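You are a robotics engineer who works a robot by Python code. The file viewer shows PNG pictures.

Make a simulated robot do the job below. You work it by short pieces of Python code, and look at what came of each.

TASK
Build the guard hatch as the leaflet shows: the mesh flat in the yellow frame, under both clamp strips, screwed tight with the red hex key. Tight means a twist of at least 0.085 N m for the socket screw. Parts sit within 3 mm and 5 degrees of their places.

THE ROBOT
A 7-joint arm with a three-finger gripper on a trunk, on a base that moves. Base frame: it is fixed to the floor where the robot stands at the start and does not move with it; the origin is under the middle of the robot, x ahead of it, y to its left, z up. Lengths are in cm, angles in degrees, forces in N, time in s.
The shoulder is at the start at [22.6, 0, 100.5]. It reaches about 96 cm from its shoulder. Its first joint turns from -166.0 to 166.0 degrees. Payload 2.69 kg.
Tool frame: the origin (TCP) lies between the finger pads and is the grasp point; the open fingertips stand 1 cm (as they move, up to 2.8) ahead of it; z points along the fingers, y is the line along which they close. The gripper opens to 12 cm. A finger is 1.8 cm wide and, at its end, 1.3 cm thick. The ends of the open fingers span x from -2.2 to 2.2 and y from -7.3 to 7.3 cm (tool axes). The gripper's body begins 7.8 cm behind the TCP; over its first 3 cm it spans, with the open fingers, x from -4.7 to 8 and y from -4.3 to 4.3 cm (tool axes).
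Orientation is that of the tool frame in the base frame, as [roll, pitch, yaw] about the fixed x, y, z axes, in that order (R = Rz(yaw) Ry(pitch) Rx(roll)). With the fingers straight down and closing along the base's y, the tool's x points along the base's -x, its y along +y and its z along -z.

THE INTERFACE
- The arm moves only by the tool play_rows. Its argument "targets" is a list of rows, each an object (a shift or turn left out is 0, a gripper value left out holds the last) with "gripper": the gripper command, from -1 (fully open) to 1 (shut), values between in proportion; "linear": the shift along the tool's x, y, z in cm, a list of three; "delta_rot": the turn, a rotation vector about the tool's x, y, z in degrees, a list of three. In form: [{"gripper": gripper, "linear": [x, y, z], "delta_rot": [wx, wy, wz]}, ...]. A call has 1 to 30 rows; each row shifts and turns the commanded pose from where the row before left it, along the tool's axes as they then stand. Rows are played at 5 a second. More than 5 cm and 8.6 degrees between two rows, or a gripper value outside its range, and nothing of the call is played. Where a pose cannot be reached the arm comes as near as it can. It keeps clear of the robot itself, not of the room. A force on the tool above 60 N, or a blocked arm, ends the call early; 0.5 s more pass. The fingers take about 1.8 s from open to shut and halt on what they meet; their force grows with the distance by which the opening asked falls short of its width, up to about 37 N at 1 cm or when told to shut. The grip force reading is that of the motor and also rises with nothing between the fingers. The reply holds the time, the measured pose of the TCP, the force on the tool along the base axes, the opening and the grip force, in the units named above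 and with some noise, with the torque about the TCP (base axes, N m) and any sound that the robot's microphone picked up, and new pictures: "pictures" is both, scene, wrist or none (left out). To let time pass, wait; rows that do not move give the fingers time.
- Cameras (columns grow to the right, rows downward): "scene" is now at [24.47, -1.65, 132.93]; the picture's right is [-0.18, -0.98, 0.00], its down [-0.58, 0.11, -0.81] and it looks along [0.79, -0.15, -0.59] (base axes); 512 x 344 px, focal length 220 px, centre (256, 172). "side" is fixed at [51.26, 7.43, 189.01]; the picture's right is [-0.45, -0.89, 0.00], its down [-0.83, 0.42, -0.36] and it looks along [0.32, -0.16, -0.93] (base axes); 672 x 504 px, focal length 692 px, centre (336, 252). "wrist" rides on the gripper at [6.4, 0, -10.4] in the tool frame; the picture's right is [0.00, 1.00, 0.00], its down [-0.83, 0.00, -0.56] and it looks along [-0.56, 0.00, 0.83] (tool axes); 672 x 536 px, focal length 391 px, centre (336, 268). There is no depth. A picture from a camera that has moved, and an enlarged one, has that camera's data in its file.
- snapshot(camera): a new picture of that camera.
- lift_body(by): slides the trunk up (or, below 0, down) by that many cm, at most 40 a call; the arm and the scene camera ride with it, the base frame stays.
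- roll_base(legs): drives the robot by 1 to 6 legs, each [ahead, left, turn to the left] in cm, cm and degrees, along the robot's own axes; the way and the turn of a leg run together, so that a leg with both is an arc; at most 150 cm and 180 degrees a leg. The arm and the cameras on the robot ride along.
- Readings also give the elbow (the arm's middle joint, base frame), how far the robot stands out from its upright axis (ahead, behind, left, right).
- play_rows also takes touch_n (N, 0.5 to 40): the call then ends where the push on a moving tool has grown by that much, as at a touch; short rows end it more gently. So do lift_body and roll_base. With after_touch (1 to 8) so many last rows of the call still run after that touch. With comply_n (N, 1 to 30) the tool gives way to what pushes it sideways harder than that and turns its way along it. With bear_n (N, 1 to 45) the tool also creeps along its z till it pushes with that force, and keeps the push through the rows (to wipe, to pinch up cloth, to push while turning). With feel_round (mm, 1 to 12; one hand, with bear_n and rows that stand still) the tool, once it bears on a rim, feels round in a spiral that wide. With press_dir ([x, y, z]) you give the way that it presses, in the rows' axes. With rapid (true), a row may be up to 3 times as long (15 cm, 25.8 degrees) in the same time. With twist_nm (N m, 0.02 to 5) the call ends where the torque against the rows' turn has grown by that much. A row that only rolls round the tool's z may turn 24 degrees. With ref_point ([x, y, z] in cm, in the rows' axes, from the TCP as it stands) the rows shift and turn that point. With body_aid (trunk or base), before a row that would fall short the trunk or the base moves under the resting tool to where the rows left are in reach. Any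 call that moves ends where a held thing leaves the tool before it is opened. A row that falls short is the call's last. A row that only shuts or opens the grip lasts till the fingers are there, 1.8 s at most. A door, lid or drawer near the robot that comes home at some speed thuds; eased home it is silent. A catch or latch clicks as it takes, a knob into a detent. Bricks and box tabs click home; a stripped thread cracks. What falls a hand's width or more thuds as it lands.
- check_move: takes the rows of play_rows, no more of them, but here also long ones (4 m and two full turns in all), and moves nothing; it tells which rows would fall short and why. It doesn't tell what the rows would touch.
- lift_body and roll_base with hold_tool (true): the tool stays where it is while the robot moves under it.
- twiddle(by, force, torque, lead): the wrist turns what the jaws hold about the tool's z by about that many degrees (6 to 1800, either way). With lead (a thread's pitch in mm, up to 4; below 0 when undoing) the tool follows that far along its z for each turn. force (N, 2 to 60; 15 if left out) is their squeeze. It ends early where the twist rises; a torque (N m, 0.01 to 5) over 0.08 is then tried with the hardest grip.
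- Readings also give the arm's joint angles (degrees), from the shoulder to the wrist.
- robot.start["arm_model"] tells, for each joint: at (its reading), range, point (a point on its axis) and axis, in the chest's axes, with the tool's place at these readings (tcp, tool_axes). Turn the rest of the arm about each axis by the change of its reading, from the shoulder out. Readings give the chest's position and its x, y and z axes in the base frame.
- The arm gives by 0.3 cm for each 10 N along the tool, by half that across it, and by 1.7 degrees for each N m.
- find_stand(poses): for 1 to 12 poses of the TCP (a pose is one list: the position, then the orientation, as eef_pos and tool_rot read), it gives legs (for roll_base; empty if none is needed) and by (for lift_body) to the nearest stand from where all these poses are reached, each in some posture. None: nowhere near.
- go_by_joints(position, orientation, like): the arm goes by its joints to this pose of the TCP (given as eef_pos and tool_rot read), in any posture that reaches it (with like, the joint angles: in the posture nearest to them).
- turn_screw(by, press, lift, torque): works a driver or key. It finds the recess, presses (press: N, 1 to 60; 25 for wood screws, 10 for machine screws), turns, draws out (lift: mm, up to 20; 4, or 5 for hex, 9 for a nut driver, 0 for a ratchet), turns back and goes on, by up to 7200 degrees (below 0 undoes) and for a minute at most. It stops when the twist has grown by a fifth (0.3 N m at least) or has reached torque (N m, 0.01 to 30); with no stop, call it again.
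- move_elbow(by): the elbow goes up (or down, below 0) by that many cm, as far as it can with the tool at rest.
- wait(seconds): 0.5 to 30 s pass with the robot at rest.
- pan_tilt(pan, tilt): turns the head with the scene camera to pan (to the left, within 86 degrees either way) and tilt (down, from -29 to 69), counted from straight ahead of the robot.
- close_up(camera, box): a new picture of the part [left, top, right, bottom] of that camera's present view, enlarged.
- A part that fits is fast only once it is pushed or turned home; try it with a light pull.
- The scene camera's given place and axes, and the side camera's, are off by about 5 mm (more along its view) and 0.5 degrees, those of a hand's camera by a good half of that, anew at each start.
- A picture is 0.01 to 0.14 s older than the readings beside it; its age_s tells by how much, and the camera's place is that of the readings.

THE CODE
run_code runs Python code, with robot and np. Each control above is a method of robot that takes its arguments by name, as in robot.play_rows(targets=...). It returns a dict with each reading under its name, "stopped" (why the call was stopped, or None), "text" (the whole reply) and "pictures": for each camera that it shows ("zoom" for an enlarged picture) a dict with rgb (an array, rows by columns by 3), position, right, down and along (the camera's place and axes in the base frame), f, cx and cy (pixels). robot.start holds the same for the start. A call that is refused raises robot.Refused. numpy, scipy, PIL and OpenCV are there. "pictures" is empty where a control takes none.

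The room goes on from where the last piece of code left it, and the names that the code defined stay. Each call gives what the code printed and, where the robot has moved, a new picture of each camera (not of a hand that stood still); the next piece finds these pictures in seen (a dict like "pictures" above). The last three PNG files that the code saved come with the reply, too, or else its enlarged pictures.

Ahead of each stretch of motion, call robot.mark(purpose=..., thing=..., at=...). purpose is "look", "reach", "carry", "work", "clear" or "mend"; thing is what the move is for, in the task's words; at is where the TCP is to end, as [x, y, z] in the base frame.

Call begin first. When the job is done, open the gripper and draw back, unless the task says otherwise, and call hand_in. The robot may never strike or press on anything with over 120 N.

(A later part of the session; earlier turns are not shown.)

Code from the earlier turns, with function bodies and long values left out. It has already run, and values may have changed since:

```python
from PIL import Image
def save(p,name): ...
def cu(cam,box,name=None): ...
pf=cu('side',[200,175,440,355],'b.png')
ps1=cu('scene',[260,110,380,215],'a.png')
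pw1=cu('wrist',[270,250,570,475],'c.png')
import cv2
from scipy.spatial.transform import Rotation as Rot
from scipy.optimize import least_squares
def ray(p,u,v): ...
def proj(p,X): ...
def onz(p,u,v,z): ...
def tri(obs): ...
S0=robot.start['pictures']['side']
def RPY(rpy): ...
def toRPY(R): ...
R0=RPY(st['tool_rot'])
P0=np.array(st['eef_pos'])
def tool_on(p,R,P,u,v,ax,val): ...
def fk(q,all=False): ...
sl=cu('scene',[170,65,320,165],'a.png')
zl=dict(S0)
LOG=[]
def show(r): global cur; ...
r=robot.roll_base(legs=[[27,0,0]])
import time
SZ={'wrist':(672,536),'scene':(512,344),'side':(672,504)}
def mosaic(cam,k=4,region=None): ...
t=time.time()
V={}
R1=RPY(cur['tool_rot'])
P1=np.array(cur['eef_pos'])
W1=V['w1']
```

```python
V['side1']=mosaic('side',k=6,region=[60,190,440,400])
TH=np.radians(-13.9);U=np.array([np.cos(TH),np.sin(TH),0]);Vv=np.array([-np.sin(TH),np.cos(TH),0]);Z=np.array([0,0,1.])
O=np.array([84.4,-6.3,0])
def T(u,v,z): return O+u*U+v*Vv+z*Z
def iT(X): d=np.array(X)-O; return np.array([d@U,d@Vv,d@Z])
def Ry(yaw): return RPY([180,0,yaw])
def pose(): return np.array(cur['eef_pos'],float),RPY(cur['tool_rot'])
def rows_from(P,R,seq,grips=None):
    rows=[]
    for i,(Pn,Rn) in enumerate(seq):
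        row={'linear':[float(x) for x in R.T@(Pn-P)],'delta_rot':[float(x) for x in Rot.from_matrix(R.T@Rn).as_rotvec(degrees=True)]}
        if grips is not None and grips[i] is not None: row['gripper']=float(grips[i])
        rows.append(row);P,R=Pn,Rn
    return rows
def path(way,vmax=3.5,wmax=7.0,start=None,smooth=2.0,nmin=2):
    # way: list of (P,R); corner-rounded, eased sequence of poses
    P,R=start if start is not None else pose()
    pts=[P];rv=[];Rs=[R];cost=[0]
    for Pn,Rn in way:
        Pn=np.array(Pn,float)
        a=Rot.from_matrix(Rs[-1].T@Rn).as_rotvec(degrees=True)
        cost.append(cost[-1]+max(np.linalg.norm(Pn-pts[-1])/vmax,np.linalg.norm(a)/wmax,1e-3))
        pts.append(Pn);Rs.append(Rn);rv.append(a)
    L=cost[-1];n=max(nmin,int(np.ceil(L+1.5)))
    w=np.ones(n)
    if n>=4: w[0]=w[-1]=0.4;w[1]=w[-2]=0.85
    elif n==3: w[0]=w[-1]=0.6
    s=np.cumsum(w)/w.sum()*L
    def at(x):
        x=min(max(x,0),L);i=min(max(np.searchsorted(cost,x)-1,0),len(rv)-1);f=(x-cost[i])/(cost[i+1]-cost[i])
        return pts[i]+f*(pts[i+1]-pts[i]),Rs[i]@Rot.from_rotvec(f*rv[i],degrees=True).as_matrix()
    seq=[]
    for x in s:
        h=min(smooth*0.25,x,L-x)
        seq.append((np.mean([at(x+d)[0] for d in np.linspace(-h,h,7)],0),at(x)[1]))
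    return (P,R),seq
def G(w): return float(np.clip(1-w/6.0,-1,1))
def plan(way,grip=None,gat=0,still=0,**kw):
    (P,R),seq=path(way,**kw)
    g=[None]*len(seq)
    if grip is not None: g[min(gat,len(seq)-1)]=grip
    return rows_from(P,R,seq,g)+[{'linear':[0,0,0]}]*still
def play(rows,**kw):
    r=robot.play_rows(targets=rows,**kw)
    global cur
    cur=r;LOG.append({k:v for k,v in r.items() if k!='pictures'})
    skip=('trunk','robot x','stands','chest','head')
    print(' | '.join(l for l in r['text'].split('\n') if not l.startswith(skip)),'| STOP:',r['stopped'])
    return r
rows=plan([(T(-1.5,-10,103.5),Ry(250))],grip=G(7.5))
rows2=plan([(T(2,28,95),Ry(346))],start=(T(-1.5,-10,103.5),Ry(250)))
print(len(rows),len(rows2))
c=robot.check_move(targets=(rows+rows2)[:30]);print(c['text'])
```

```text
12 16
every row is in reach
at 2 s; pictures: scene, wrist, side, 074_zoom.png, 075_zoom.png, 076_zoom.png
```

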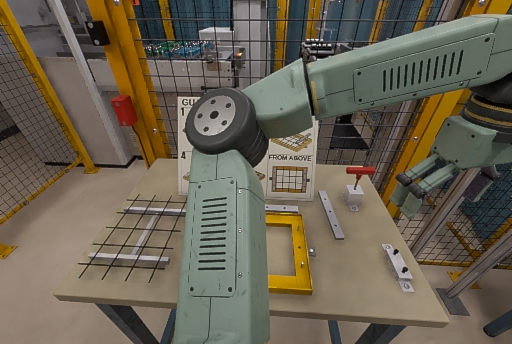

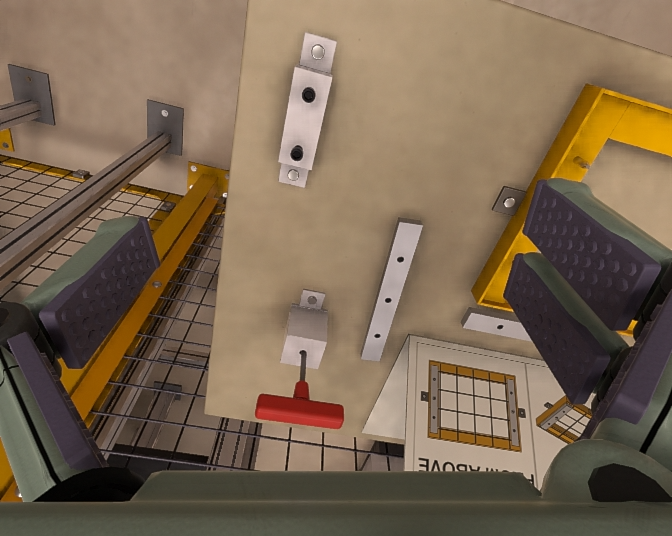

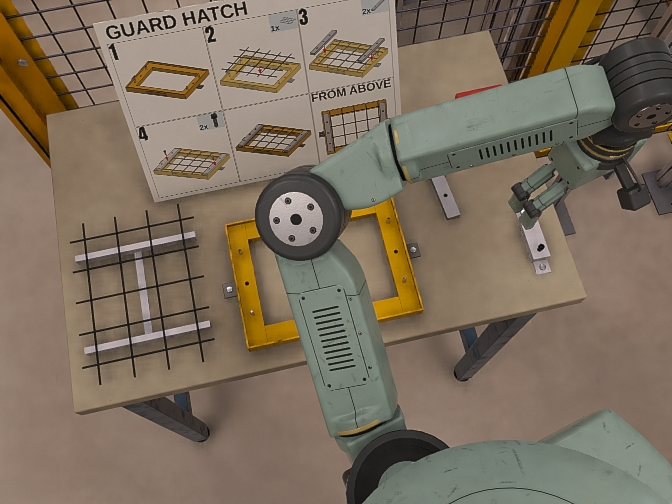

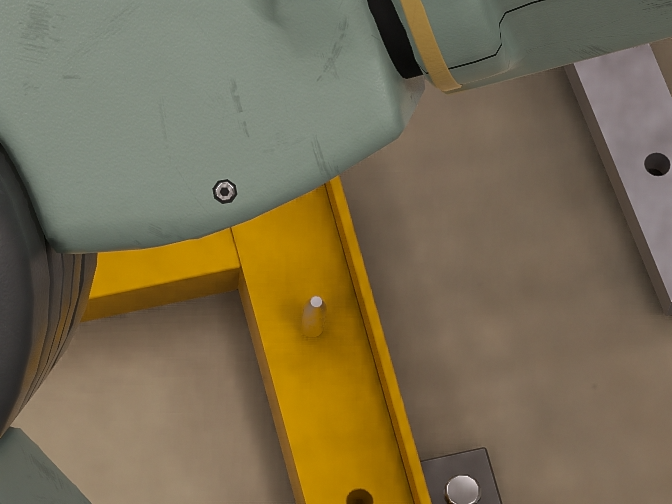

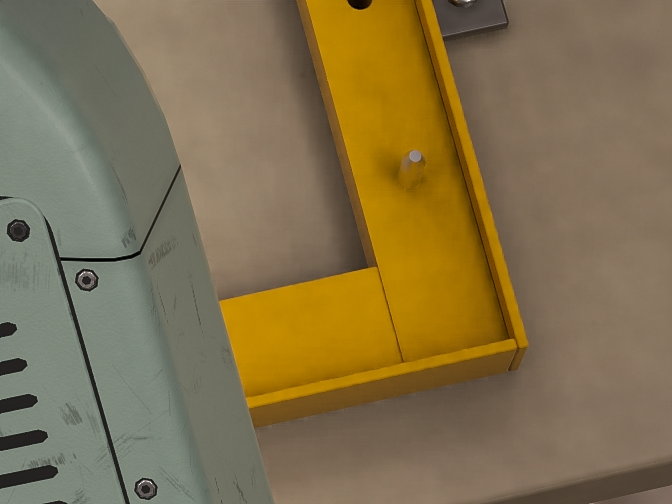

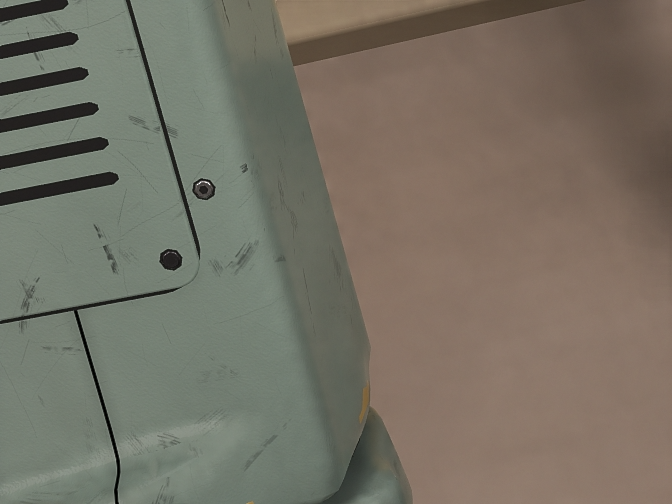

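```python
robot.mark(purpose='reach',thing='mesh',at=[91.0,21.0,88.7])
r=play(rows)
V['w2']=mosaic('wrist');V['w2']['pose']=pose()
V['w1']['pose']=(P1,R1)
V['s2']=mosaic('scene',region=[130,150,450,330])
Image.fromarray(cv2.resize(V['w2']['rgb'],None,fx=.5,fy=.5,interpolation=cv2.INTER_AREA)).save('a.png')
```

```text
time_s: 5.1 | eef_pos: [80.6, -15.49, 103.33] | tool_rot: [-180.0, 0.0, -109.8] | ft_force: [0.0, 0.0, -0.5] | wrist_torque: [-0.05, -0.02, 0.03] | gripper_width: 7.48 | gripper_force: 0.0 | joint angles: [-40.5, 113.8, 59.5, 117.4, 54.0, 103.1, 22.3] | elbow: [76.27, 18.9, 116.8] | joints allow a turn about the tool's z of: [150.0, -200.0] | STOP: None
at 5 s; pictures: scene, wrist, side, a.png
```

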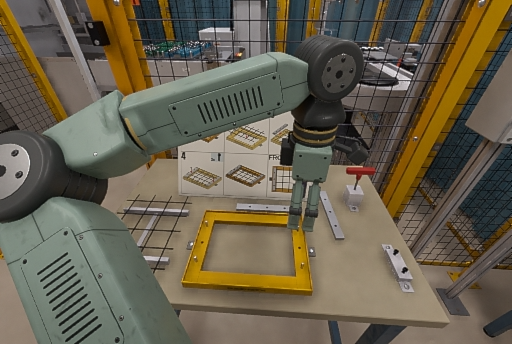

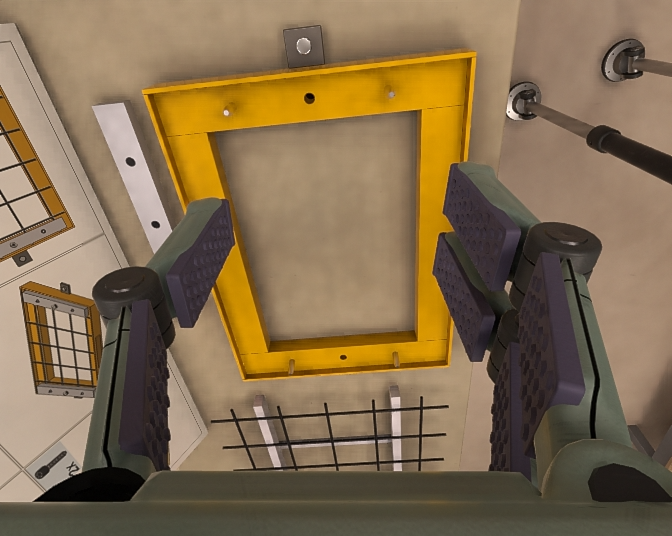

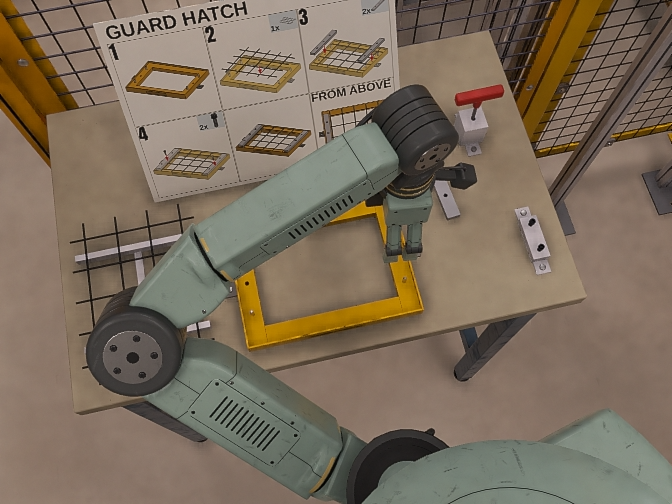

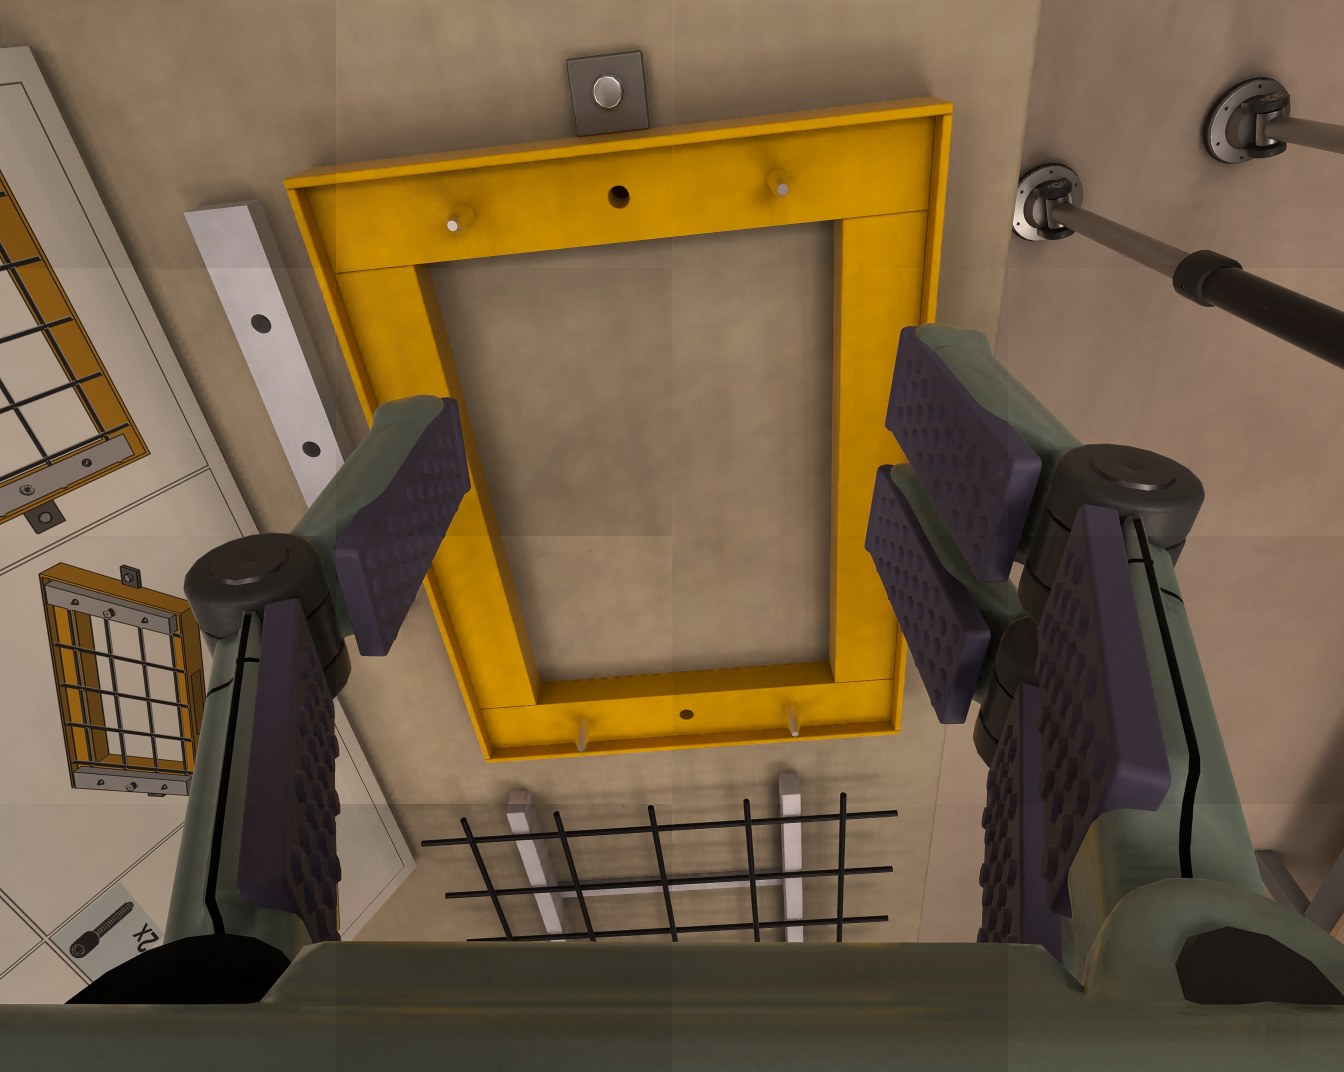

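```python
V['side2']=mosaic('side',k=6,region=[340,90,558,330])
r=play(plan([(T(5,28,95.5),Ry(346.1))]))
V['w3']=mosaic('wrist');V['w3']['pose']=pose()
V['s3']=mosaic('scene',region=[0,90,450,330])
V['side3']=mosaic('side',k=6,region=[230,90,558,400])
def half(M,name='a.png',s=.5): Image.fromarray(cv2.resize(M['rgb'],None,fx=s,fy=s,interpolation=cv2.INTER_AREA)).save(name)
half(V['w3'])
```

```text
time_s: 8.9 | eef_pos: [95.81, 19.64, 95.38] | tool_rot: [-179.9, 0.0, -14.1] | ft_force: [-0.5, 0.6, -0.1] | wrist_torque: [0.02, -0.03, -0.01] | gripper_width: 7.48 | gripper_force: 0.0 | joint angles: [-73.9, 108.1, 78.7, 96.6, 70.5, 98.5, -11.7] | elbow: [62.46, 31.57, 112.23] | joints allow a turn about the tool's z of: [180.0, -80.0] | STOP: None
at 9 s; pictures: scene, wrist, side, a.png
```

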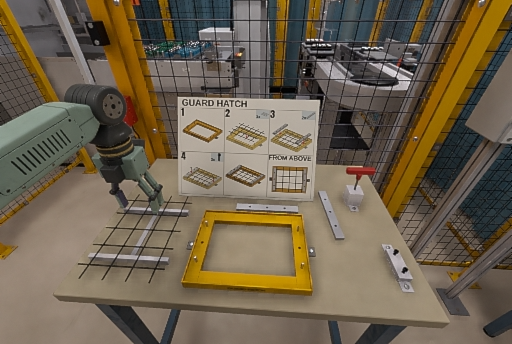

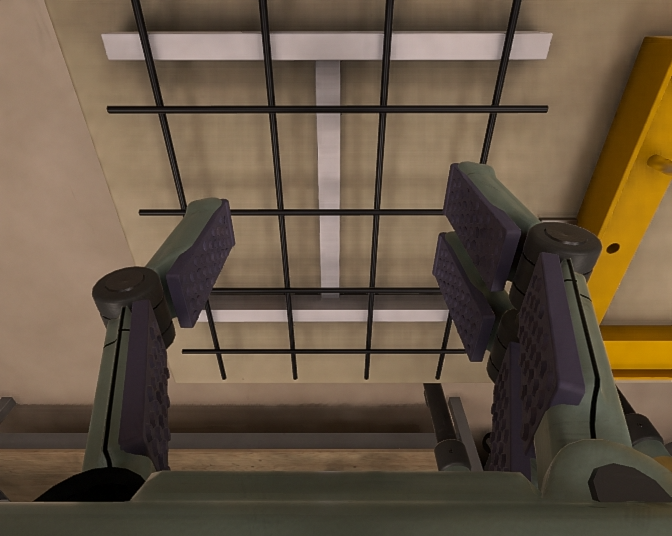

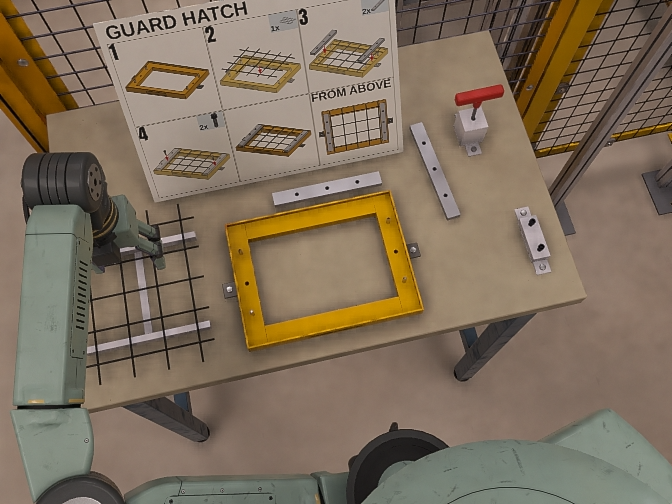

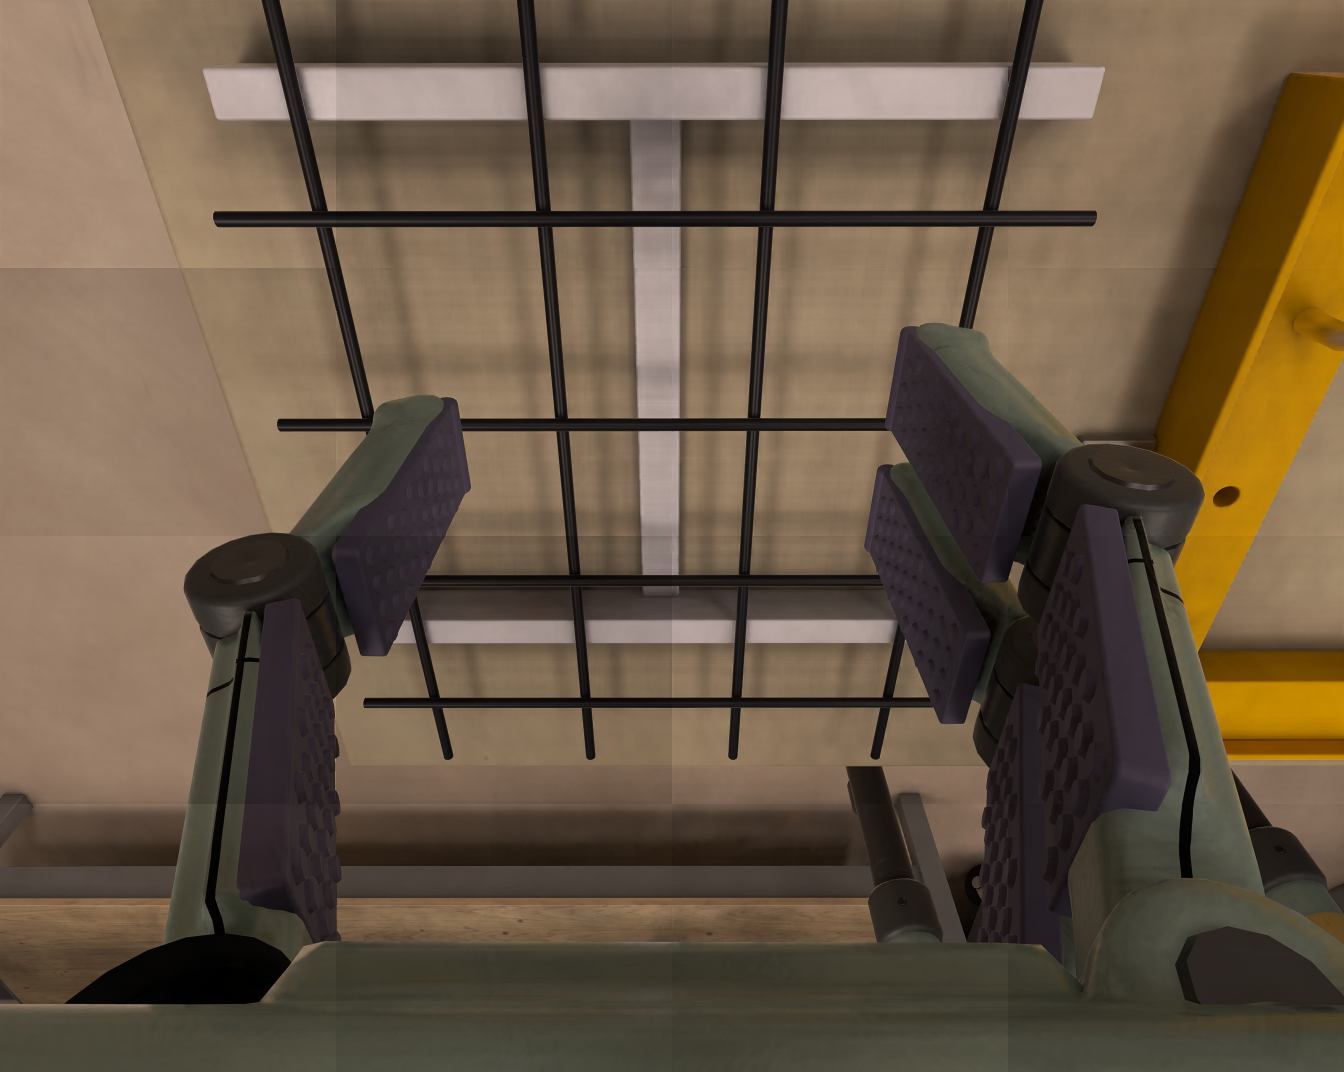

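```python
from scipy.ndimage import map_coordinates, gaussian_filter
def gray(p):
    if 'g' not in p: p['g']=np.asarray(p['rgb']).astype(np.float32)[...,:2].mean(2)
    return p['g']
def samp(img,uv): return map_coordinates(img,[uv[...,1]-0.5,uv[...,0]-0.5],order=1,mode='nearest')
def blob(p,u,v,rad,dark=True,chan=None):
    g=gray(p) if chan is None else np.asarray(p['rgb'])[...,chan].astype(np.float32)
    h=int(rad*2.2)+3;x0=int(u)-h;y0=int(v)-h
    if x0<0 or y0<0 or x0+2*h>g.shape[1] or y0+2*h>g.shape[0]: return None
    c=cv2.resize(g[y0:y0+2*h,x0:x0+2*h],None,fx=4,fy=4,interpolation=cv2.INTER_LINEAR)
    if not dark: c=-c
    bg=np.median(c);lo=np.percentile(c,3)
    m=(c<bg-0.42*(bg-lo)).astype(np.uint8)
    n,lab,stt,cen=cv2.connectedComponentsWithStats(m)
    best=None
    for i in range(1,n):
        a=stt[i,4]/16
        if a<0.2*np.pi*rad**2 or a>2.2*np.pi*rad**2: continue
        d=np.hypot(cen[i][0]/4+x0-u,cen[i][1]/4+y0-v)
        if best is None or d<best[0]: best=(d,i)
    if best is None: return None
    cs,_=cv2.findContours((lab==best[1]).astype(np.uint8),cv2.RETR_EXTERNAL,cv2.CHAIN_APPROX_NONE)
    (ex,ey),(a,b),ang=cv2.fitEllipse(cs[0])
    return np.array([(ex+.5)/4+x0,(ey+.5)/4+y0,(a+1)/4,(b+1)/4,ang])
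def sheet(items,name,h=30,s=4,cols=6):
    tiles=[]
    for lab,p,u,v in items:
        img=np.asarray(p['rgb']).astype(np.uint8)
        M=np.array([[s,0,h*s-s*u+ (s-1)/2],[0,s,h*s-s*v+(s-1)/2]],float)
        t=cv2.warpAffine(img,M,(2*h*s,2*h*s),flags=cv2.INTER_CUBIC)
        c=h*s
        cv2.line(t,(c-5,c),(c+5,c),(0,255,0),1);cv2.line(t,(c,c-5),(c,c+5),(0,255,0),1)
        cv2.putText(t,lab,(3,14),cv2.FONT_HERSHEY_SIMPLEX,.45,(0,255,255),1)
        tiles.append(t)
    while len(tiles)%cols: tiles.append(np.zeros_like(tiles[0]))
    Image.fromarray(np.vstack([np.hstack(tiles[i:i+cols]) for i in range(0,len(tiles),cols)])).save(name)
pw1.update(cam='wrist',pose=(P0,R0));V['w0']=pw1
ps1.update(cam='scene');V['s0']=ps1
LM0={'fL':[87.3,5.25,86.85],'fR':[81.55,-17.94,86.85],'B1':[86.74,-30.01,86.28],'B2':[91.78,-30.8,86.28],'B3':[96.85,-31.58,86.28],
 'A1':[97.82,-8.36,86.28],'A2':[96.62,-13.33,86.28],'A3':[95.4,-18.28,86.28]}
OBS={}
guess={'w0':{'fR':(474,374),'B1':(254,419),'B2':(236,466),'A3':(423,498)},
'w1':{'B1':(950+652,800+238),'B2':(950+603,800+401),'B3':(950+560,800+544),'A3':(950+1051,800+508)},
'w2':{'fR':(1238,393),'fL':(1373,1429),'A3':(522,647),'A2':(622,898)},
'w3':{'fL':(2452,992)},
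's0':{'fR':(97,224.5),'B1':(191,188),'B2':(182.5,163),'B3':(175,140)}}
for vn,off in (('side3',[0.24,-0.58,0]),('s3',[0,0.2,0])):
    guess[vn]={k:tuple(proj(V[vn],np.array(X)+off)) for k,X in LM0.items()}
items=[]
for vn,d in guess.items():
    p=V[vn]
    for k,(u,v) in d.items():
        dep=(np.array(LM0[k])-p['position'])@p['along'];rad=0.3*p['f']/dep
        b=blob(p,u,v,rad)
        if b is not None: b=blob(p,b[0],b[1],rad)
        if b is None: print('miss',vn,k);items.append((vn+k+'?',p,u,v));continue
        print(vn,k,b,'dia',b[3]*dep/p['f'])
        OBS[(vn,k)]=b[:2];items.append((vn+' '+k,p,b[0],b[1]))
sheet(items,'a.png',h=30,s=3,cols=7)
```

```text
w0 fR [474.094 373.833   7.502  12.571  79.911] dia 0.7091089712879582
w0 B1 [254.461 418.811   6.527  11.338  86.805] dia 0.6828047518140834
w0 B2 [236.553 466.331   5.9    10.927  86.766] dia 0.6929421320449556
w0 A3 [423.049 498.174   5.461  10.36   80.342] dia 0.6809871144612915
w1 B1 [1602.284 1038.15    24.082   29.591   76.759] dia 0.709794237693243
w1 B2 [1552.922 1201.4     21.035   27.39    82.023] dia 0.7059446844246734
w1 B3 [1509.975 1343.586   18.341   25.486   84.472] dia 0.7026572558187554
w1 A3 [2001.091 1308.386   17.921   27.04    71.476] dia 0.7327431413614656
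w2 fR [1237.827  393.804   42.169   45.991  162.487] dia 0.72972390241283
w2 fL [1373.358 1429.176   20.341   28.549   89.766] dia 0.6938053468545994
w2 A3 [522.36  647.683  33.299  45.098 128.729] dia 0.7986107659292964
w2 A2 [622.995 898.671  28.929  38.92  120.274] dia 0.759243720035582
w3 fL [2452.774  993.326   36.944   57.493   63.311] dia 0.8051909289942497
s0 fR [ 97.37  224.514   4.121   6.562  94.186] dia 0.6821650476139737
s0 B1 [190.779 188.538   3.26    6.513  95.579] dia 0.7334275169604054
s0 B2 [182.69  163.441   3.264   5.94   97.507] dia 0.7027471153465615
s0 B3 [175.242 140.561   3.101   5.883  95.099] dia 0.7297265030146239
side3 fL [1482.189 1701.45    25.339   27.182   64.787] dia 0.7019452513463837
side3 fR [2375.709 1509.396   24.556   26.422   99.776] dia 0.6942824070702145
side3 B1 [2673.312 1172.5     23.177   26.016  105.737] dia 0.7093181420651471
side3 B2 [2607.535 1013.444   22.558   25.696  102.937] dia 0.7112594565481899
side3 B3 [2543.545  858.897   21.99    25.233   98.527] dia 0.7089875766855707
side3 A1 [1781.365 1166.356   23.295   25.693   83.628] dia 0.7008790100934831
side3 A2 [1963.477 1128.742   23.136   25.516   87.403] dia 0.6985917241600935
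side3 A3 [2144.404 1091.496   23.069   25.438   91.837] dia 0.6989219563668077
s3 fL [809.042 969.629   9.047  11.832  67.646] dia 0.733705954744752
s3 fR [1198.248  991.411    9.611   12.199  108.65 ] dia 0.7397138765282717
s3 B1 [1342.692  903.191    7.227   11.279  112.134] dia 0.7633432000455036
s3 B2 [1320.595  847.189    6.491   10.132  109.395] dia 0.7329829592086479
s3 B3 [1301.02   797.874    5.694    9.508  105.925] dia 0.7325006901804618
s3 A1 [999.681 826.71    6.656   9.182  88.037] dia 0.6804595101706145
s3 A2 [1068.717  829.982    6.538    9.325   93.222] dia 0.6885337256778443
s3 A3 [1138.347  833.266    6.66     9.38    98.455] dia 0.6899224854264274
at 9 s; pictures: a.png
```

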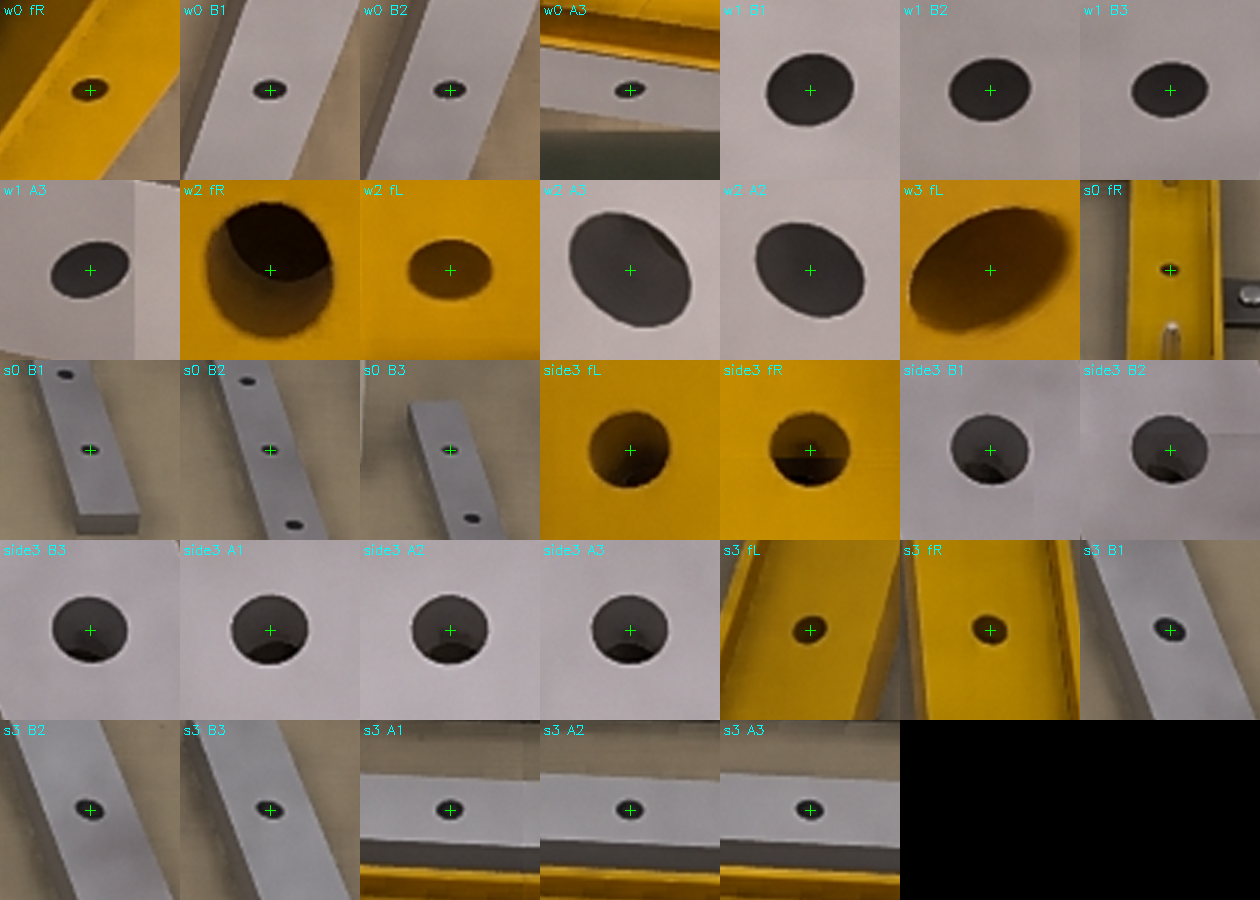

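```python
CAL={c:np.zeros(6) for c in SZ};PV={}
def camR(p):
    R=np.stack([p['right'],p['down'],p['along']],1);u,s,vt=np.linalg.svd(R);return u@vt
def corr(p,cal=None,pv=None):
    cal=CAL[p['cam']] if cal is None else cal
    if pv is None: pv=p.get('pv',np.zeros(6))
    if 'R0' not in p: p['R0']=camR(p)
    R=p['R0'];q=dict(p)
    q['position']=np.array(p['position'])+R@cal[:3]+pv[:3]
    R2=Rot.from_rotvec(pv[3:],degrees=True).as_matrix()@R@Rot.from_rotvec(cal[3:],degrees=True).as_matrix()
    q['right'],q['down'],q['along']=R2.T
    return q
def mesh_lines(c,R,pitch=5.08,dz=0.3):
    L={}
    for i in range(4): L['L%d'%i]=(c+R@np.array([0,(i-1.5)*pitch,0]),R[:,0])
    for j in range(5): L['C%d'%j]=(c+R@np.array([(j-2)*pitch,0,dz]),R[:,1])
    return L
def Rz(a): return Rot.from_euler('z',a,degrees=True).as_matrix()
def wire_pts(p,q,lines,search=0.6):
    g=gray(p);out=[]
    for k,(a,d) in lines.items():
        ts=np.arange(-12.5,12.6,0.5) if k[0]=='L' else np.arange(-9.25,9.3,0.5)
        for t in ts:
            ph=(t/5.08+(0 if k[0]=='L' else .5));
            if abs(ph-round(ph))<0.13: continue
            X=a+t*d;dep=(X-q['position'])@q['along']
            if dep<3: continue
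            uv=proj(q,X);tt=proj(q,X+0.1*d)-uv;tt/=np.linalg.norm(tt);n=np.array([-tt[1],tt[0]])
            w=0.3*q['f']/dep;S=np.arange(-(search/0.3+1.2)*w,(search/0.3+1.2)*w,0.25)
            pts=uv+S[:,None]*n
            if pts.min()<2 or pts[:,0].max()>g.shape[1]-2 or pts[:,1].max()>g.shape[0]-2: continue
            pr=np.mean([samp(g,pts+e*tt) for e in (-2,-1,0,1,2)],0)
            bg=np.percentile(pr,70);lo=pr.min()
            if bg-lo<45: continue
            th=(bg+lo)/2+3;m=pr<th
            idx=np.where(m)[0]
            if idx[0]==0 or idx[-1]==len(S)-1: continue
            ww=(idx[-1]-idx[0]+1)*0.25
            if not 0.75*w<ww<1.45*w: continue
            out.append((k,uv+n*(S[idx[0]]+S[idx[-1]])/2,ww/w*0.3))
    return out
MESH=np.array([93.4,20.4,87.1,-13.9,5.08])
WOBS={}
def line_res(q,lines,obs):
    res=[]
    ks=np.array([o[0] for o in obs]);uv=np.array([o[1] for o in obs]);res=np.zeros(len(obs))
    d=q['along']+np.outer((uv[:,0]-q['cx'])/q['f'],q['right'])+np.outer((uv[:,1]-q['cy'])/q['f'],q['down'])
    for k in set(ks):
        a,dd=lines[k];n=np.cross(a-q['position'],dd);n/=np.hypot(n@q['right'],n@q['down'])
        res[ks==k]=d[ks==k]@n*q['f']
    return res
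LM={k:np.array(v,float) for k,v in LM0.items()}
def BA(sp=0.04,sr=0.03,verbose=True):
    global MESH
    views=sorted({v for v,k in OBS}|set(WOBS));mv=[v for v in views if V[v]['cam']!='side'];names=sorted({k for v,k in OBS})
    cams=list(SZ)
    x0=np.concatenate([CAL[c] for c in cams]+[V[v].get('pv',np.zeros(6)) for v in mv]+[LM[k] for k in names]+[MESH])
    def unpack(x):
        cal={c:x[6*i:6*i+6] for i,c in enumerate(cams)};o=18
        pv={v:x[o+6*i:o+6*i+6] for i,v in enumerate(mv)};o+=6*len(mv)
        lm={k:x[o+3*i:o+3*i+3] for i,k in enumerate(names)}
        return cal,pv,lm,x[-5:]
    def f(x,rep=False):
        cal,pv,lm,me=unpack(x);Q={v:corr(V[v],cal[V[v]['cam']],pv.get(v,np.zeros(6))) for v in views}
        res=[]
        for (v,k),uv in OBS.items():
            e=proj(Q[v],lm[k])-uv;res.append(e/0.5)
            if rep and np.abs(e).max()>0.8: print(v,k,e)
        L=mesh_lines(me[:3],Rz(me[3]),me[4])
        for v,o in WOBS.items():
            e=line_res(Q[v],L,o);res.append(e/1.2)
            if rep: print(v,len(e),'wire rms',np.median(np.abs(e))*1.48)
        for c in cams: res.append(cal[c]/([.3,.3,.3,.3,.3,.3] if c=='wrist' else [.5,.5,.8,.5,.5,.5]))
        for v in mv: res.append(pv[v]/[sp,sp,sp,sr,sr,sr])
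        for grp in (['A1','A2','A3','B1','B2','B3'],['fL','fR'],['pFL','pFR','pNL','pNR']):
            zs=np.array([lm[k][2] for k in grp if k in lm])
            if len(zs)>1: res.append((zs-zs.mean())/0.005)
        return np.concatenate(res)
    s=least_squares(f,x0,loss='soft_l1',f_scale=2.0)
    cal,pv,lm,MESH=unpack(s.x);CAL.update(cal);LM.update(lm)
    for v in mv: V[v]['pv']=pv[v]
    sd=np.sqrt(np.diag(np.linalg.pinv(s.jac.T@s.jac)));scal,spv,slm,sme=unpack(sd)
    if verbose:
        f(s.x,True);print('cost',s.cost)
        for c in cams: print(c,cal[c],scal[c])
        for v in mv: print(v,pv[v])
        for k in names: print(k,lm[k],slm[k],iT(lm[k]))
        print('mesh',MESH,sme)
BA(verbose=False)
for it in range(2):
    L=mesh_lines(MESH[:3],Rz(MESH[3]),MESH[4])
    for v in ('side1','w2','w3','s3'):
        gray(V[v]);WOBS[v]=wire_pts(V[v],corr(V[v]),L,0.7 if it==0 else 0.2)
        print(v,len(WOBS[v]),np.median([o[2] for o in WOBS[v]]))
    BA(verbose=it==1)
```

```text
side1 49 0.3430280238144567
w2 44 0.38900709705624803
w3 24 0.40930171878876287
s3 43 0.35939709312909446
side1 66 0.36469492662185643
w2 46 0.39555323000572185
w3 39 0.399853461333287
s3 42 0.3614502596768021
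w0 fR [0.729 0.985]
w0 B2 [ 0.004 -0.846]
w0 A3 [ 0.025 -1.836]
w1 B1 [-0.879  0.563]
w1 B3 [ 1.115 -0.512]
w1 A3 [0.913 0.334]
w2 fL [-1.623 -0.429]
s0 B3 [-0.849  0.055]
side3 fL [ 1.573 -0.483]
side3 fR [-13.137   3.13 ]
side3 B1 [-6.343  1.557]
side3 B2 [-1.224 -0.303]
side3 B3 [ 1.647 -3.392]
side3 A2 [ 3.318 -0.942]
side3 A3 [ 1.811 -0.947]
s3 fL [-5.844 -0.802]
s3 fR [ 1.849 -0.201]
s3 B1 [0.962 0.654]
s3 B3 [-0.863  0.648]
s3 A1 [-3.591 -1.321]
s3 A2 [-0.726 -0.838]
side1 66 wire rms 0.5072453744211023
w2 46 wire rms 0.6823200311631018
w3 39 wire rms 0.9458225088349783
s3 42 wire rms 0.26148980804817884
cost 482.0581971106252
wrist [-0.182 -0.436  0.409 -0.809  0.361  0.22 ] [0.113 0.227 0.303 0.11  0.1   0.113]
scene [-0.965 -0.92   0.534 -0.565  0.409 -0.271] [0.26  0.345 0.267 0.162 0.172 0.12 ]
side [ 4.875 -9.875 -3.524 -5.136 -3.018 -0.105] [0.595 0.596 0.45  0.294 0.256 0.12 ]
s0 [-0.007 -0.001 -0.014  0.005  0.013  0.002]
s3 [ 0.011  0.005  0.017 -0.006 -0.011 -0.003]
w0 [-0.039  0.034 -0.051  0.008  0.072  0.016]
w1 [ 0.007  0.039  0.039  0.03  -0.01   0.031]
w2 [ 0.268 -0.074  0.814  0.066 -0.066  0.013]
w3 [-0.074 -0.008 -0.781  0.    -0.017 -0.142]
A1 [98.469 -7.457 86.024] [0.103 0.086 0.386] [13.935  2.256 86.024]
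A2 [ 97.165 -12.63   86.023] [0.108 0.09  0.386] [13.912 -3.078 86.023]
A3 [ 95.893 -17.647  86.023] [0.108 0.092 0.386] [13.882 -8.254 86.023]
B1 [ 87.112 -29.515  86.025] [0.103 0.096 0.386] [  8.209 -21.883  86.025]
B2 [ 92.137 -30.268  86.027] [0.115 0.101 0.386] [ 13.269 -21.408  86.027]
B3 [ 97.201 -30.982  86.024] [0.127 0.108 0.386] [ 18.356 -20.884  86.024]
fL [87.866  6.321 86.633] [0.077 0.088 0.385] [ 0.333 13.085 86.633]
fR [ 82.    -17.396  86.633] [0.085 0.079 0.384] [  0.336 -11.347  86.633]
mesh [101.049  20.409  82.383 -13.889   9.187] [0.101 0.102 0.393 0.122 0.035]
at 9 s; pictures: none, as the robot has not moved
```

```python
CAL={c:np.zeros(6) for c in SZ};LM={k:np.array(v,float) for k,v in LM0.items()}
for v in V: V[v].pop('pv',None)
MESH=np.array([93.4,20.4,87.1,-13.9,5.08]);WOBS={}
BA()
print(MESH)
```

```text
cost 3.407063463534837
wrist [ 0.    -0.003 -0.034  0.025 -0.06  -0.107] [0.073 0.161 0.217 0.088 0.097 0.091]
scene [ 0.055 -0.281  0.562 -0.242 -0.121 -0.237] [0.18  0.248 0.18  0.137 0.145 0.108]
side [-0.24   0.086  0.377 -0.257 -0.242 -0.15 ] [0.334 0.29  0.291 0.147 0.172 0.096]
s0 [-0.006 -0.01  -0.006 -0.003  0.007 -0.007]
s3 [ 0.008  0.01   0.006  0.003 -0.006  0.008]
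w0 [ 0.018 -0.009  0.012  0.    -0.011 -0.006]
w1 [-0.03  -0.012 -0.017 -0.002  0.013 -0.003]
w2 [-0.006  0.032  0.01   0.005 -0.001  0.006]
w3 [ 0.014 -0.009 -0.005 -0.001 -0.003  0.003]
A1 [97.829 -8.024 86.034] [0.065 0.057 0.268] [13.449  1.553 86.034]
A2 [ 96.624 -12.959  86.034] [0.062 0.057 0.268] [13.466 -3.528 86.034]
A3 [ 95.418 -17.897  86.034] [0.061 0.059 0.268] [13.482 -8.61  86.034]
B1 [ 86.812 -29.642  86.034] [0.061 0.063 0.268] [  7.949 -22.079  86.034]
B2 [ 91.835 -30.417  86.034] [0.068 0.068 0.268] [ 13.011 -21.624  86.034]
B3 [ 96.86  -31.189  86.034] [0.076 0.074 0.268] [ 18.074 -21.166  86.034]
fL [87.269  5.485 86.609] [0.048 0.048 0.265] [-0.046 12.129 86.609]
fR [ 81.632 -17.631  86.609] [0.046 0.046 0.265] [  0.035 -11.664  86.609]
mesh [ 99.99   19.014  82.726 -19.357   9.133] [0. 0. 0. 0. 0.]
[ 99.99   19.014  82.726 -19.357   9.133]
at 9 s; pictures: none, as the robot has not moved
```

```python
def BA(sp=0.04,sr=0.03,verbose=True):
    global MESH
    views=sorted({v for v,k in OBS}|set(WOBS));mv=[v for v in views if V[v]['cam']!='side'];names=sorted({k for v,k in OBS})
    cams=list(SZ);M0=MESH.copy();L0={k:LM[k].copy() for k in names}
    x0=np.concatenate([CAL[c] for c in cams]+[V[v].get('pv',np.zeros(6)) for v in mv]+[LM[k] for k in names]+[MESH])
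    def unpack(x):
        cal={c:x[6*i:6*i+6] for i,c in enumerate(cams)};o=18
        pv={v:x[o+6*i:o+6*i+6] for i,v in enumerate(mv)};o+=6*len(mv)
        lm={k:x[o+3*i:o+3*i+3] for i,k in enumerate(names)}
        return cal,pv,lm,x[-5:]
    def f(dx,rep=False):
        cal,pv,lm,me=unpack(x0+dx);Q={v:corr(V[v],cal[V[v]['cam']],pv.get(v,np.zeros(6))) for v in views}
        res=[(me-M0)/2]+[(lm[k]-L0[k])/5 for k in names]
        for (v,k),uv in OBS.items():
            e=proj(Q[v],lm[k])-uv;res.append(e/0.5)
            if rep and np.abs(e).max()>0.8: print(v,k,e)
        L=mesh_lines(me[:3],Rz(me[3]),me[4],WD)
        for v,o in WOBS.items():
            e=line_res(Q[v],L,o);res.append(e/1.5)
            if rep: print(v,len(e),'wire rms',np.median(np.abs(e))*1.48)
        for c in cams: res.append(cal[c]/([.3,.3,.3,.3,.3,.3] if c=='wrist' else [.5,.5,.8,.5,.5,.5]))
        for v in mv: res.append(pv[v]/[sp,sp,sp,sr,sr,sr])
        for grp in (['A1','A2','A3','B1','B2','B3'],['fL','fR'],['pFL','pFR','pNL','pNR']):
            zs=np.array([lm[k][2] for k in grp if k in lm])
            if len(zs)>1: res.append((zs-zs.mean())/0.005)
        res.append(np.atleast_1d(EXTRA(cal,lm)))
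        return np.concatenate(res)
    s=least_squares(f,np.zeros(len(x0)),loss='soft_l1',f_scale=2.0)
    cal,pv,lm,MESH=unpack(x0+s.x);CAL.update(cal);LM.update(lm)
    for v in mv: V[v]['pv']=pv[v]
    sd=np.sqrt(np.diag(np.linalg.pinv(s.jac.T@s.jac)));scal,spv,slm,sme=unpack(sd)
    if verbose:
        f(s.x,True);print('cost',s.cost)
        for c in cams: print(c,cal[c],scal[c])
        for v in mv: print(v,pv[v])
        for k in names: print(k,lm[k],slm[k],iT(lm[k]))
        print('mesh',MESH,sme)
EXTRA=lambda cal,lm:[0.]
WD=0.35
MESH=np.array([93.4,20.6,86.9,-13.6,5.08])
for it in range(2):
    L=mesh_lines(MESH[:3],Rz(MESH[3]),MESH[4],WD)
    for v in ('side1','w2','w3','s3'):
        WOBS[v]=wire_pts(V[v],corr(V[v]),L,0.7 if it==0 else 0.2)
        print(v,len(WOBS[v]),np.median([o[2] for o in WOBS[v]]))
    BA(verbose=it==1)
items=[]
for k,uvw,uvs in (('pFR',(905,451),(529.5,120.5)),('pNR',(1566,378),(576,288)),('pFL',(1163,1497),(111.5,209)),('pNL',(1590,1468),(144,382))):
    pf['cam']='side'
    X,e=tri([(corr(V['w2']),*uvw),(corr(pf),*uvs)]);LM[k]=X;print(k,X,e)
    for v in ('w2','side3','s3'):
        items.append((v+k,V[v],*proj(corr(V[v]),X)))
sheet(items,'a.png',h=25,s=4,cols=6)
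```

```text
side1 276 0.3301461731143015
w2 144 0.3370798332671764
w3 168 0.33653910652120544
s3 218 0.3289045415522837
side1 284 0.3286708716743253
w2 168 0.33822777569401097
w3 174 0.3367092818660421
s3 254 0.3248157619015964
side1 284 wire rms 0.11044150967918112
w2 168 wire rms 0.20115143053318807
w3 174 wire rms 0.2760577598143323
s3 254 wire rms 0.09506727481886564
cost 16.63731169218837
wrist [-0.04   0.013 -0.008  0.077  0.013 -0.066] [0.058 0.15  0.21  0.032 0.059 0.077]
scene [ 0.021 -0.322  0.593 -0.297 -0.097 -0.232] [0.098 0.217 0.166 0.077 0.088 0.07 ]
side [-0.429  0.014  0.419 -0.302 -0.148 -0.162] [0.126 0.161 0.273 0.071 0.065 0.085]
s0 [-0.004 -0.009 -0.002 -0.003  0.003 -0.006]
s3 [ 0.006  0.009  0.003  0.003 -0.002  0.007]
w0 [ 0.02  -0.011  0.017 -0.001 -0.014 -0.006]
w1 [-0.03  -0.015 -0.025 -0.008  0.015  0.   ]
w2 [-0.011  0.035  0.027  0.     0.002  0.016]
w3 [ 0.016 -0.008 -0.019 -0.006  0.003 -0.009]
A1 [97.821 -8.015 86.   ] [0.057 0.052 0.259] [13.44   1.559 86.   ]
A2 [ 96.618 -12.95   86.   ] [0.055 0.053 0.259] [13.458 -3.52  86.   ]
A3 [ 95.417 -17.888  86.   ] [0.056 0.056 0.259] [13.478 -8.602 86.   ]
B1 [ 86.811 -29.637  86.   ] [0.057 0.06  0.259] [  7.947 -22.074  86.   ]
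B2 [ 91.832 -30.412  86.   ] [0.063 0.066 0.259] [ 13.006 -21.62   86.   ]
B3 [ 96.853 -31.183  86.   ] [0.069 0.072 0.259] [ 18.066 -21.163  86.   ]
fL [87.258  5.495 86.59 ] [0.042 0.04  0.258] [-0.059 12.136 86.59 ]
fR [ 81.629 -17.623  86.589] [0.041 0.043 0.258] [  0.03  -11.657  86.589]
mesh [ 93.495  20.549  86.765 -13.681   5.078] [0.061 0.059 0.258 0.09  0.01 ]
pFR [ 86.51  -18.852  88.482] [0.007 0.007]
pNR [ 76.68  -16.465  88.395] [0.019 0.019]
pFL [92.195  4.294 88.278] [0.025 0.025]
pNL [82.351  6.72  88.28 ] [0.015 0.015]
at 9 s; pictures: a.png
```

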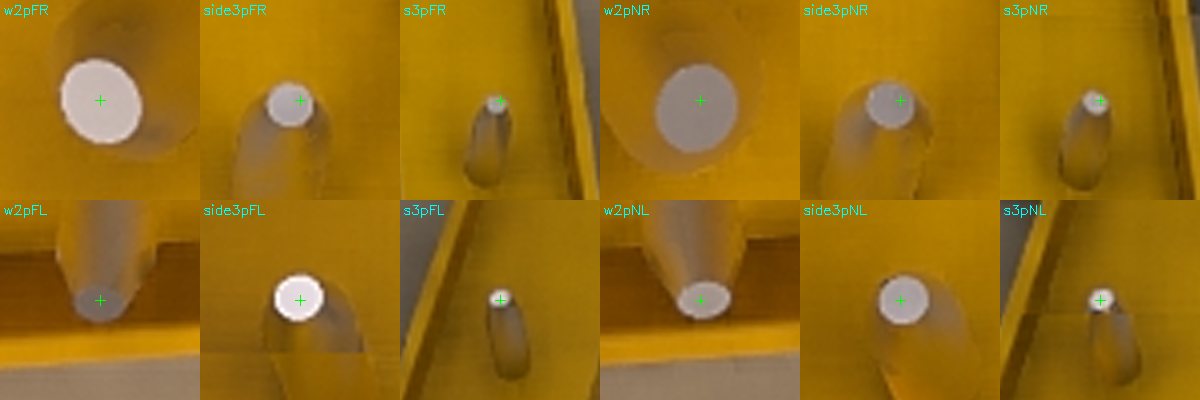

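```python
for k in ('pFR','pNR','pFL','pNL'):
    for v in ('w2','side3','s3'):
        if v=='w2' and k[2]=='L': continue
        q=corr(V[v]);u,vv=proj(q,LM[k]);dep=(LM[k]-q['position'])@q['along']
        b=blob(V[v],u,vv,0.15*q['f']/dep,dark=False,chan=2)
        print(k,v,b,b[3]*dep/q['f']);OBS[(v,k)]=b[:2]
OBS[('w2','pFL')]=proj(corr(V['w2']),LM['pFL'])+[0,0.6]
OBS[('w2','pNL')]=proj(corr(V['w2']),LM['pNL'])+[1,0]
BA()
def cam_in_tool(v):
    P,R=V[v]['pose'];q=corr(V[v],pv=np.zeros(6))
    return R.T@(q['position']-P),R.T@np.stack([q['right'],q['down'],q['along']],1)
for v in ('w0','w1','w2','w3'):
    t,Rc=cam_in_tool(v);print(v,t,Rot.from_matrix(Rc).as_euler('xyz',degrees=True))
def update_he():
    global HT,HR
    vs=[v for v in V if 'pose' in V[v]]
    HT=np.mean([cam_in_tool(v)[0] for v in vs],0);HR=Rot.from_matrix([cam_in_tool(v)[1] for v in vs]).mean().as_matrix()
update_he()
def toolcam(p):
    q=dict(p);q['position']=HT;q['right'],q['down'],q['along']=HR.T;return q
f1=cu('wrist',[160,180,272,269],'a.png');f2=cu('wrist',[390,150,558,284],'b.png')
```

```text
pFR w2 [904.856 451.674  19.637  22.877 142.469] 0.35009830544598974
pFR side3 [2331.338 1310.847   11.395   17.099   42.401] 0.44815631600452793
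pFR s3 [1193.159  907.083    5.418   10.371   36.373] 0.6589237583315457
pNR w2 [1565.932  379.196   20.982   23.664   20.975] 0.3544534161020911
pNR side3 [2429.274 1669.459   11.853   20.643   56.522] 0.5242805138687028
pNR s3 [1210.909 1054.057    6.061    7.001  116.005] 0.3807456460094134
pFL side3 [1438.962 1498.286   11.719   12.729   79.348] 0.3286849180282006
pFL s3 [825.417 887.049   4.747   5.632  74.972] 0.3663142080358502
pNL side3 [1510.036 1869.256   12.441   13.583   82.122] 0.33937694165411
pNL s3 [ 781.079 1028.582    5.718    6.571   65.218] 0.3667758551035032
s3 pFR [ 0.508 -0.975]
side3 pNR [ 0.994 -0.466]
side1 284 wire rms 0.13007363643904196
w2 168 wire rms 0.20577988810300374
w3 174 wire rms 0.2595520327715252
s3 254 wire rms 0.09668482067432471
cost 25.175301193326984
wrist [-0.037  0.014  0.007  0.076  0.019 -0.076] [0.058 0.15  0.209 0.031 0.059 0.077]
scene [ 0.006 -0.314  0.595 -0.293 -0.087 -0.258] [0.088 0.213 0.164 0.069 0.083 0.069]
side [-0.416 -0.112  0.426 -0.369 -0.15  -0.185] [0.123 0.153 0.271 0.066 0.064 0.085]
s0 [-0.004 -0.009 -0.002 -0.003  0.003 -0.006]
s3 [ 0.006  0.008  0.003  0.003 -0.002  0.007]
w0 [ 0.022 -0.013  0.022 -0.003 -0.018 -0.006]
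w1 [-0.034 -0.014 -0.017 -0.007  0.014  0.005]
w2 [-0.01   0.038  0.016 -0.005 -0.003  0.01 ]
w3 [ 0.017 -0.009 -0.021 -0.013  0.003 -0.008]
A1 [97.803 -8.015 86.015] [0.057 0.052 0.258] [13.422  1.555 86.015]
A2 [ 96.598 -12.948  86.015] [0.055 0.053 0.257] [13.438 -3.523 86.015]
A3 [ 95.399 -17.882  86.015] [0.056 0.056 0.257] [13.459 -8.6   86.015]
B1 [ 86.804 -29.632  86.015] [0.057 0.06  0.257] [  7.939 -22.071  86.015]
B2 [ 91.822 -30.404  86.015] [0.063 0.066 0.257] [ 12.995 -21.616  86.015]
B3 [ 96.84  -31.173  86.015] [0.069 0.072 0.258] [ 18.051 -21.156  86.015]
fL [87.253  5.49  86.584] [0.042 0.04  0.256] [-0.062 12.13  86.584]
fR [ 81.63  -17.619  86.585] [0.041 0.043 0.257] [  0.03  -11.653  86.585]
pFL [92.193  4.29  88.284] [0.049 0.045 0.256] [ 5.021 12.152 88.284]
pFR [ 86.566 -18.809  88.282] [0.046 0.048 0.256] [  5.107 -11.622  88.282]
pNL [82.325  6.691 88.285] [0.038 0.039 0.256] [-5.135 12.113 88.285]
pNR [ 76.698 -16.402  88.282] [0.038 0.039 0.256] [ -5.05  -11.656  88.282]
mesh [ 93.486  20.543  86.753 -13.669   5.077] [0.062 0.059 0.256 0.09  0.01 ]
w0 [  6.524   0.052 -10.232] [-33.665  -0.074  89.629]
w1 [  6.474  -0.014 -10.282] [-33.659  -0.004  89.644]
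w2 [  6.564  -0.004 -10.302] [-33.646  -0.03   89.762]
w3 [  6.418  -0.011 -10.292] [-33.745   0.078  89.612]
at 9 s; pictures: a.png, b.png
```

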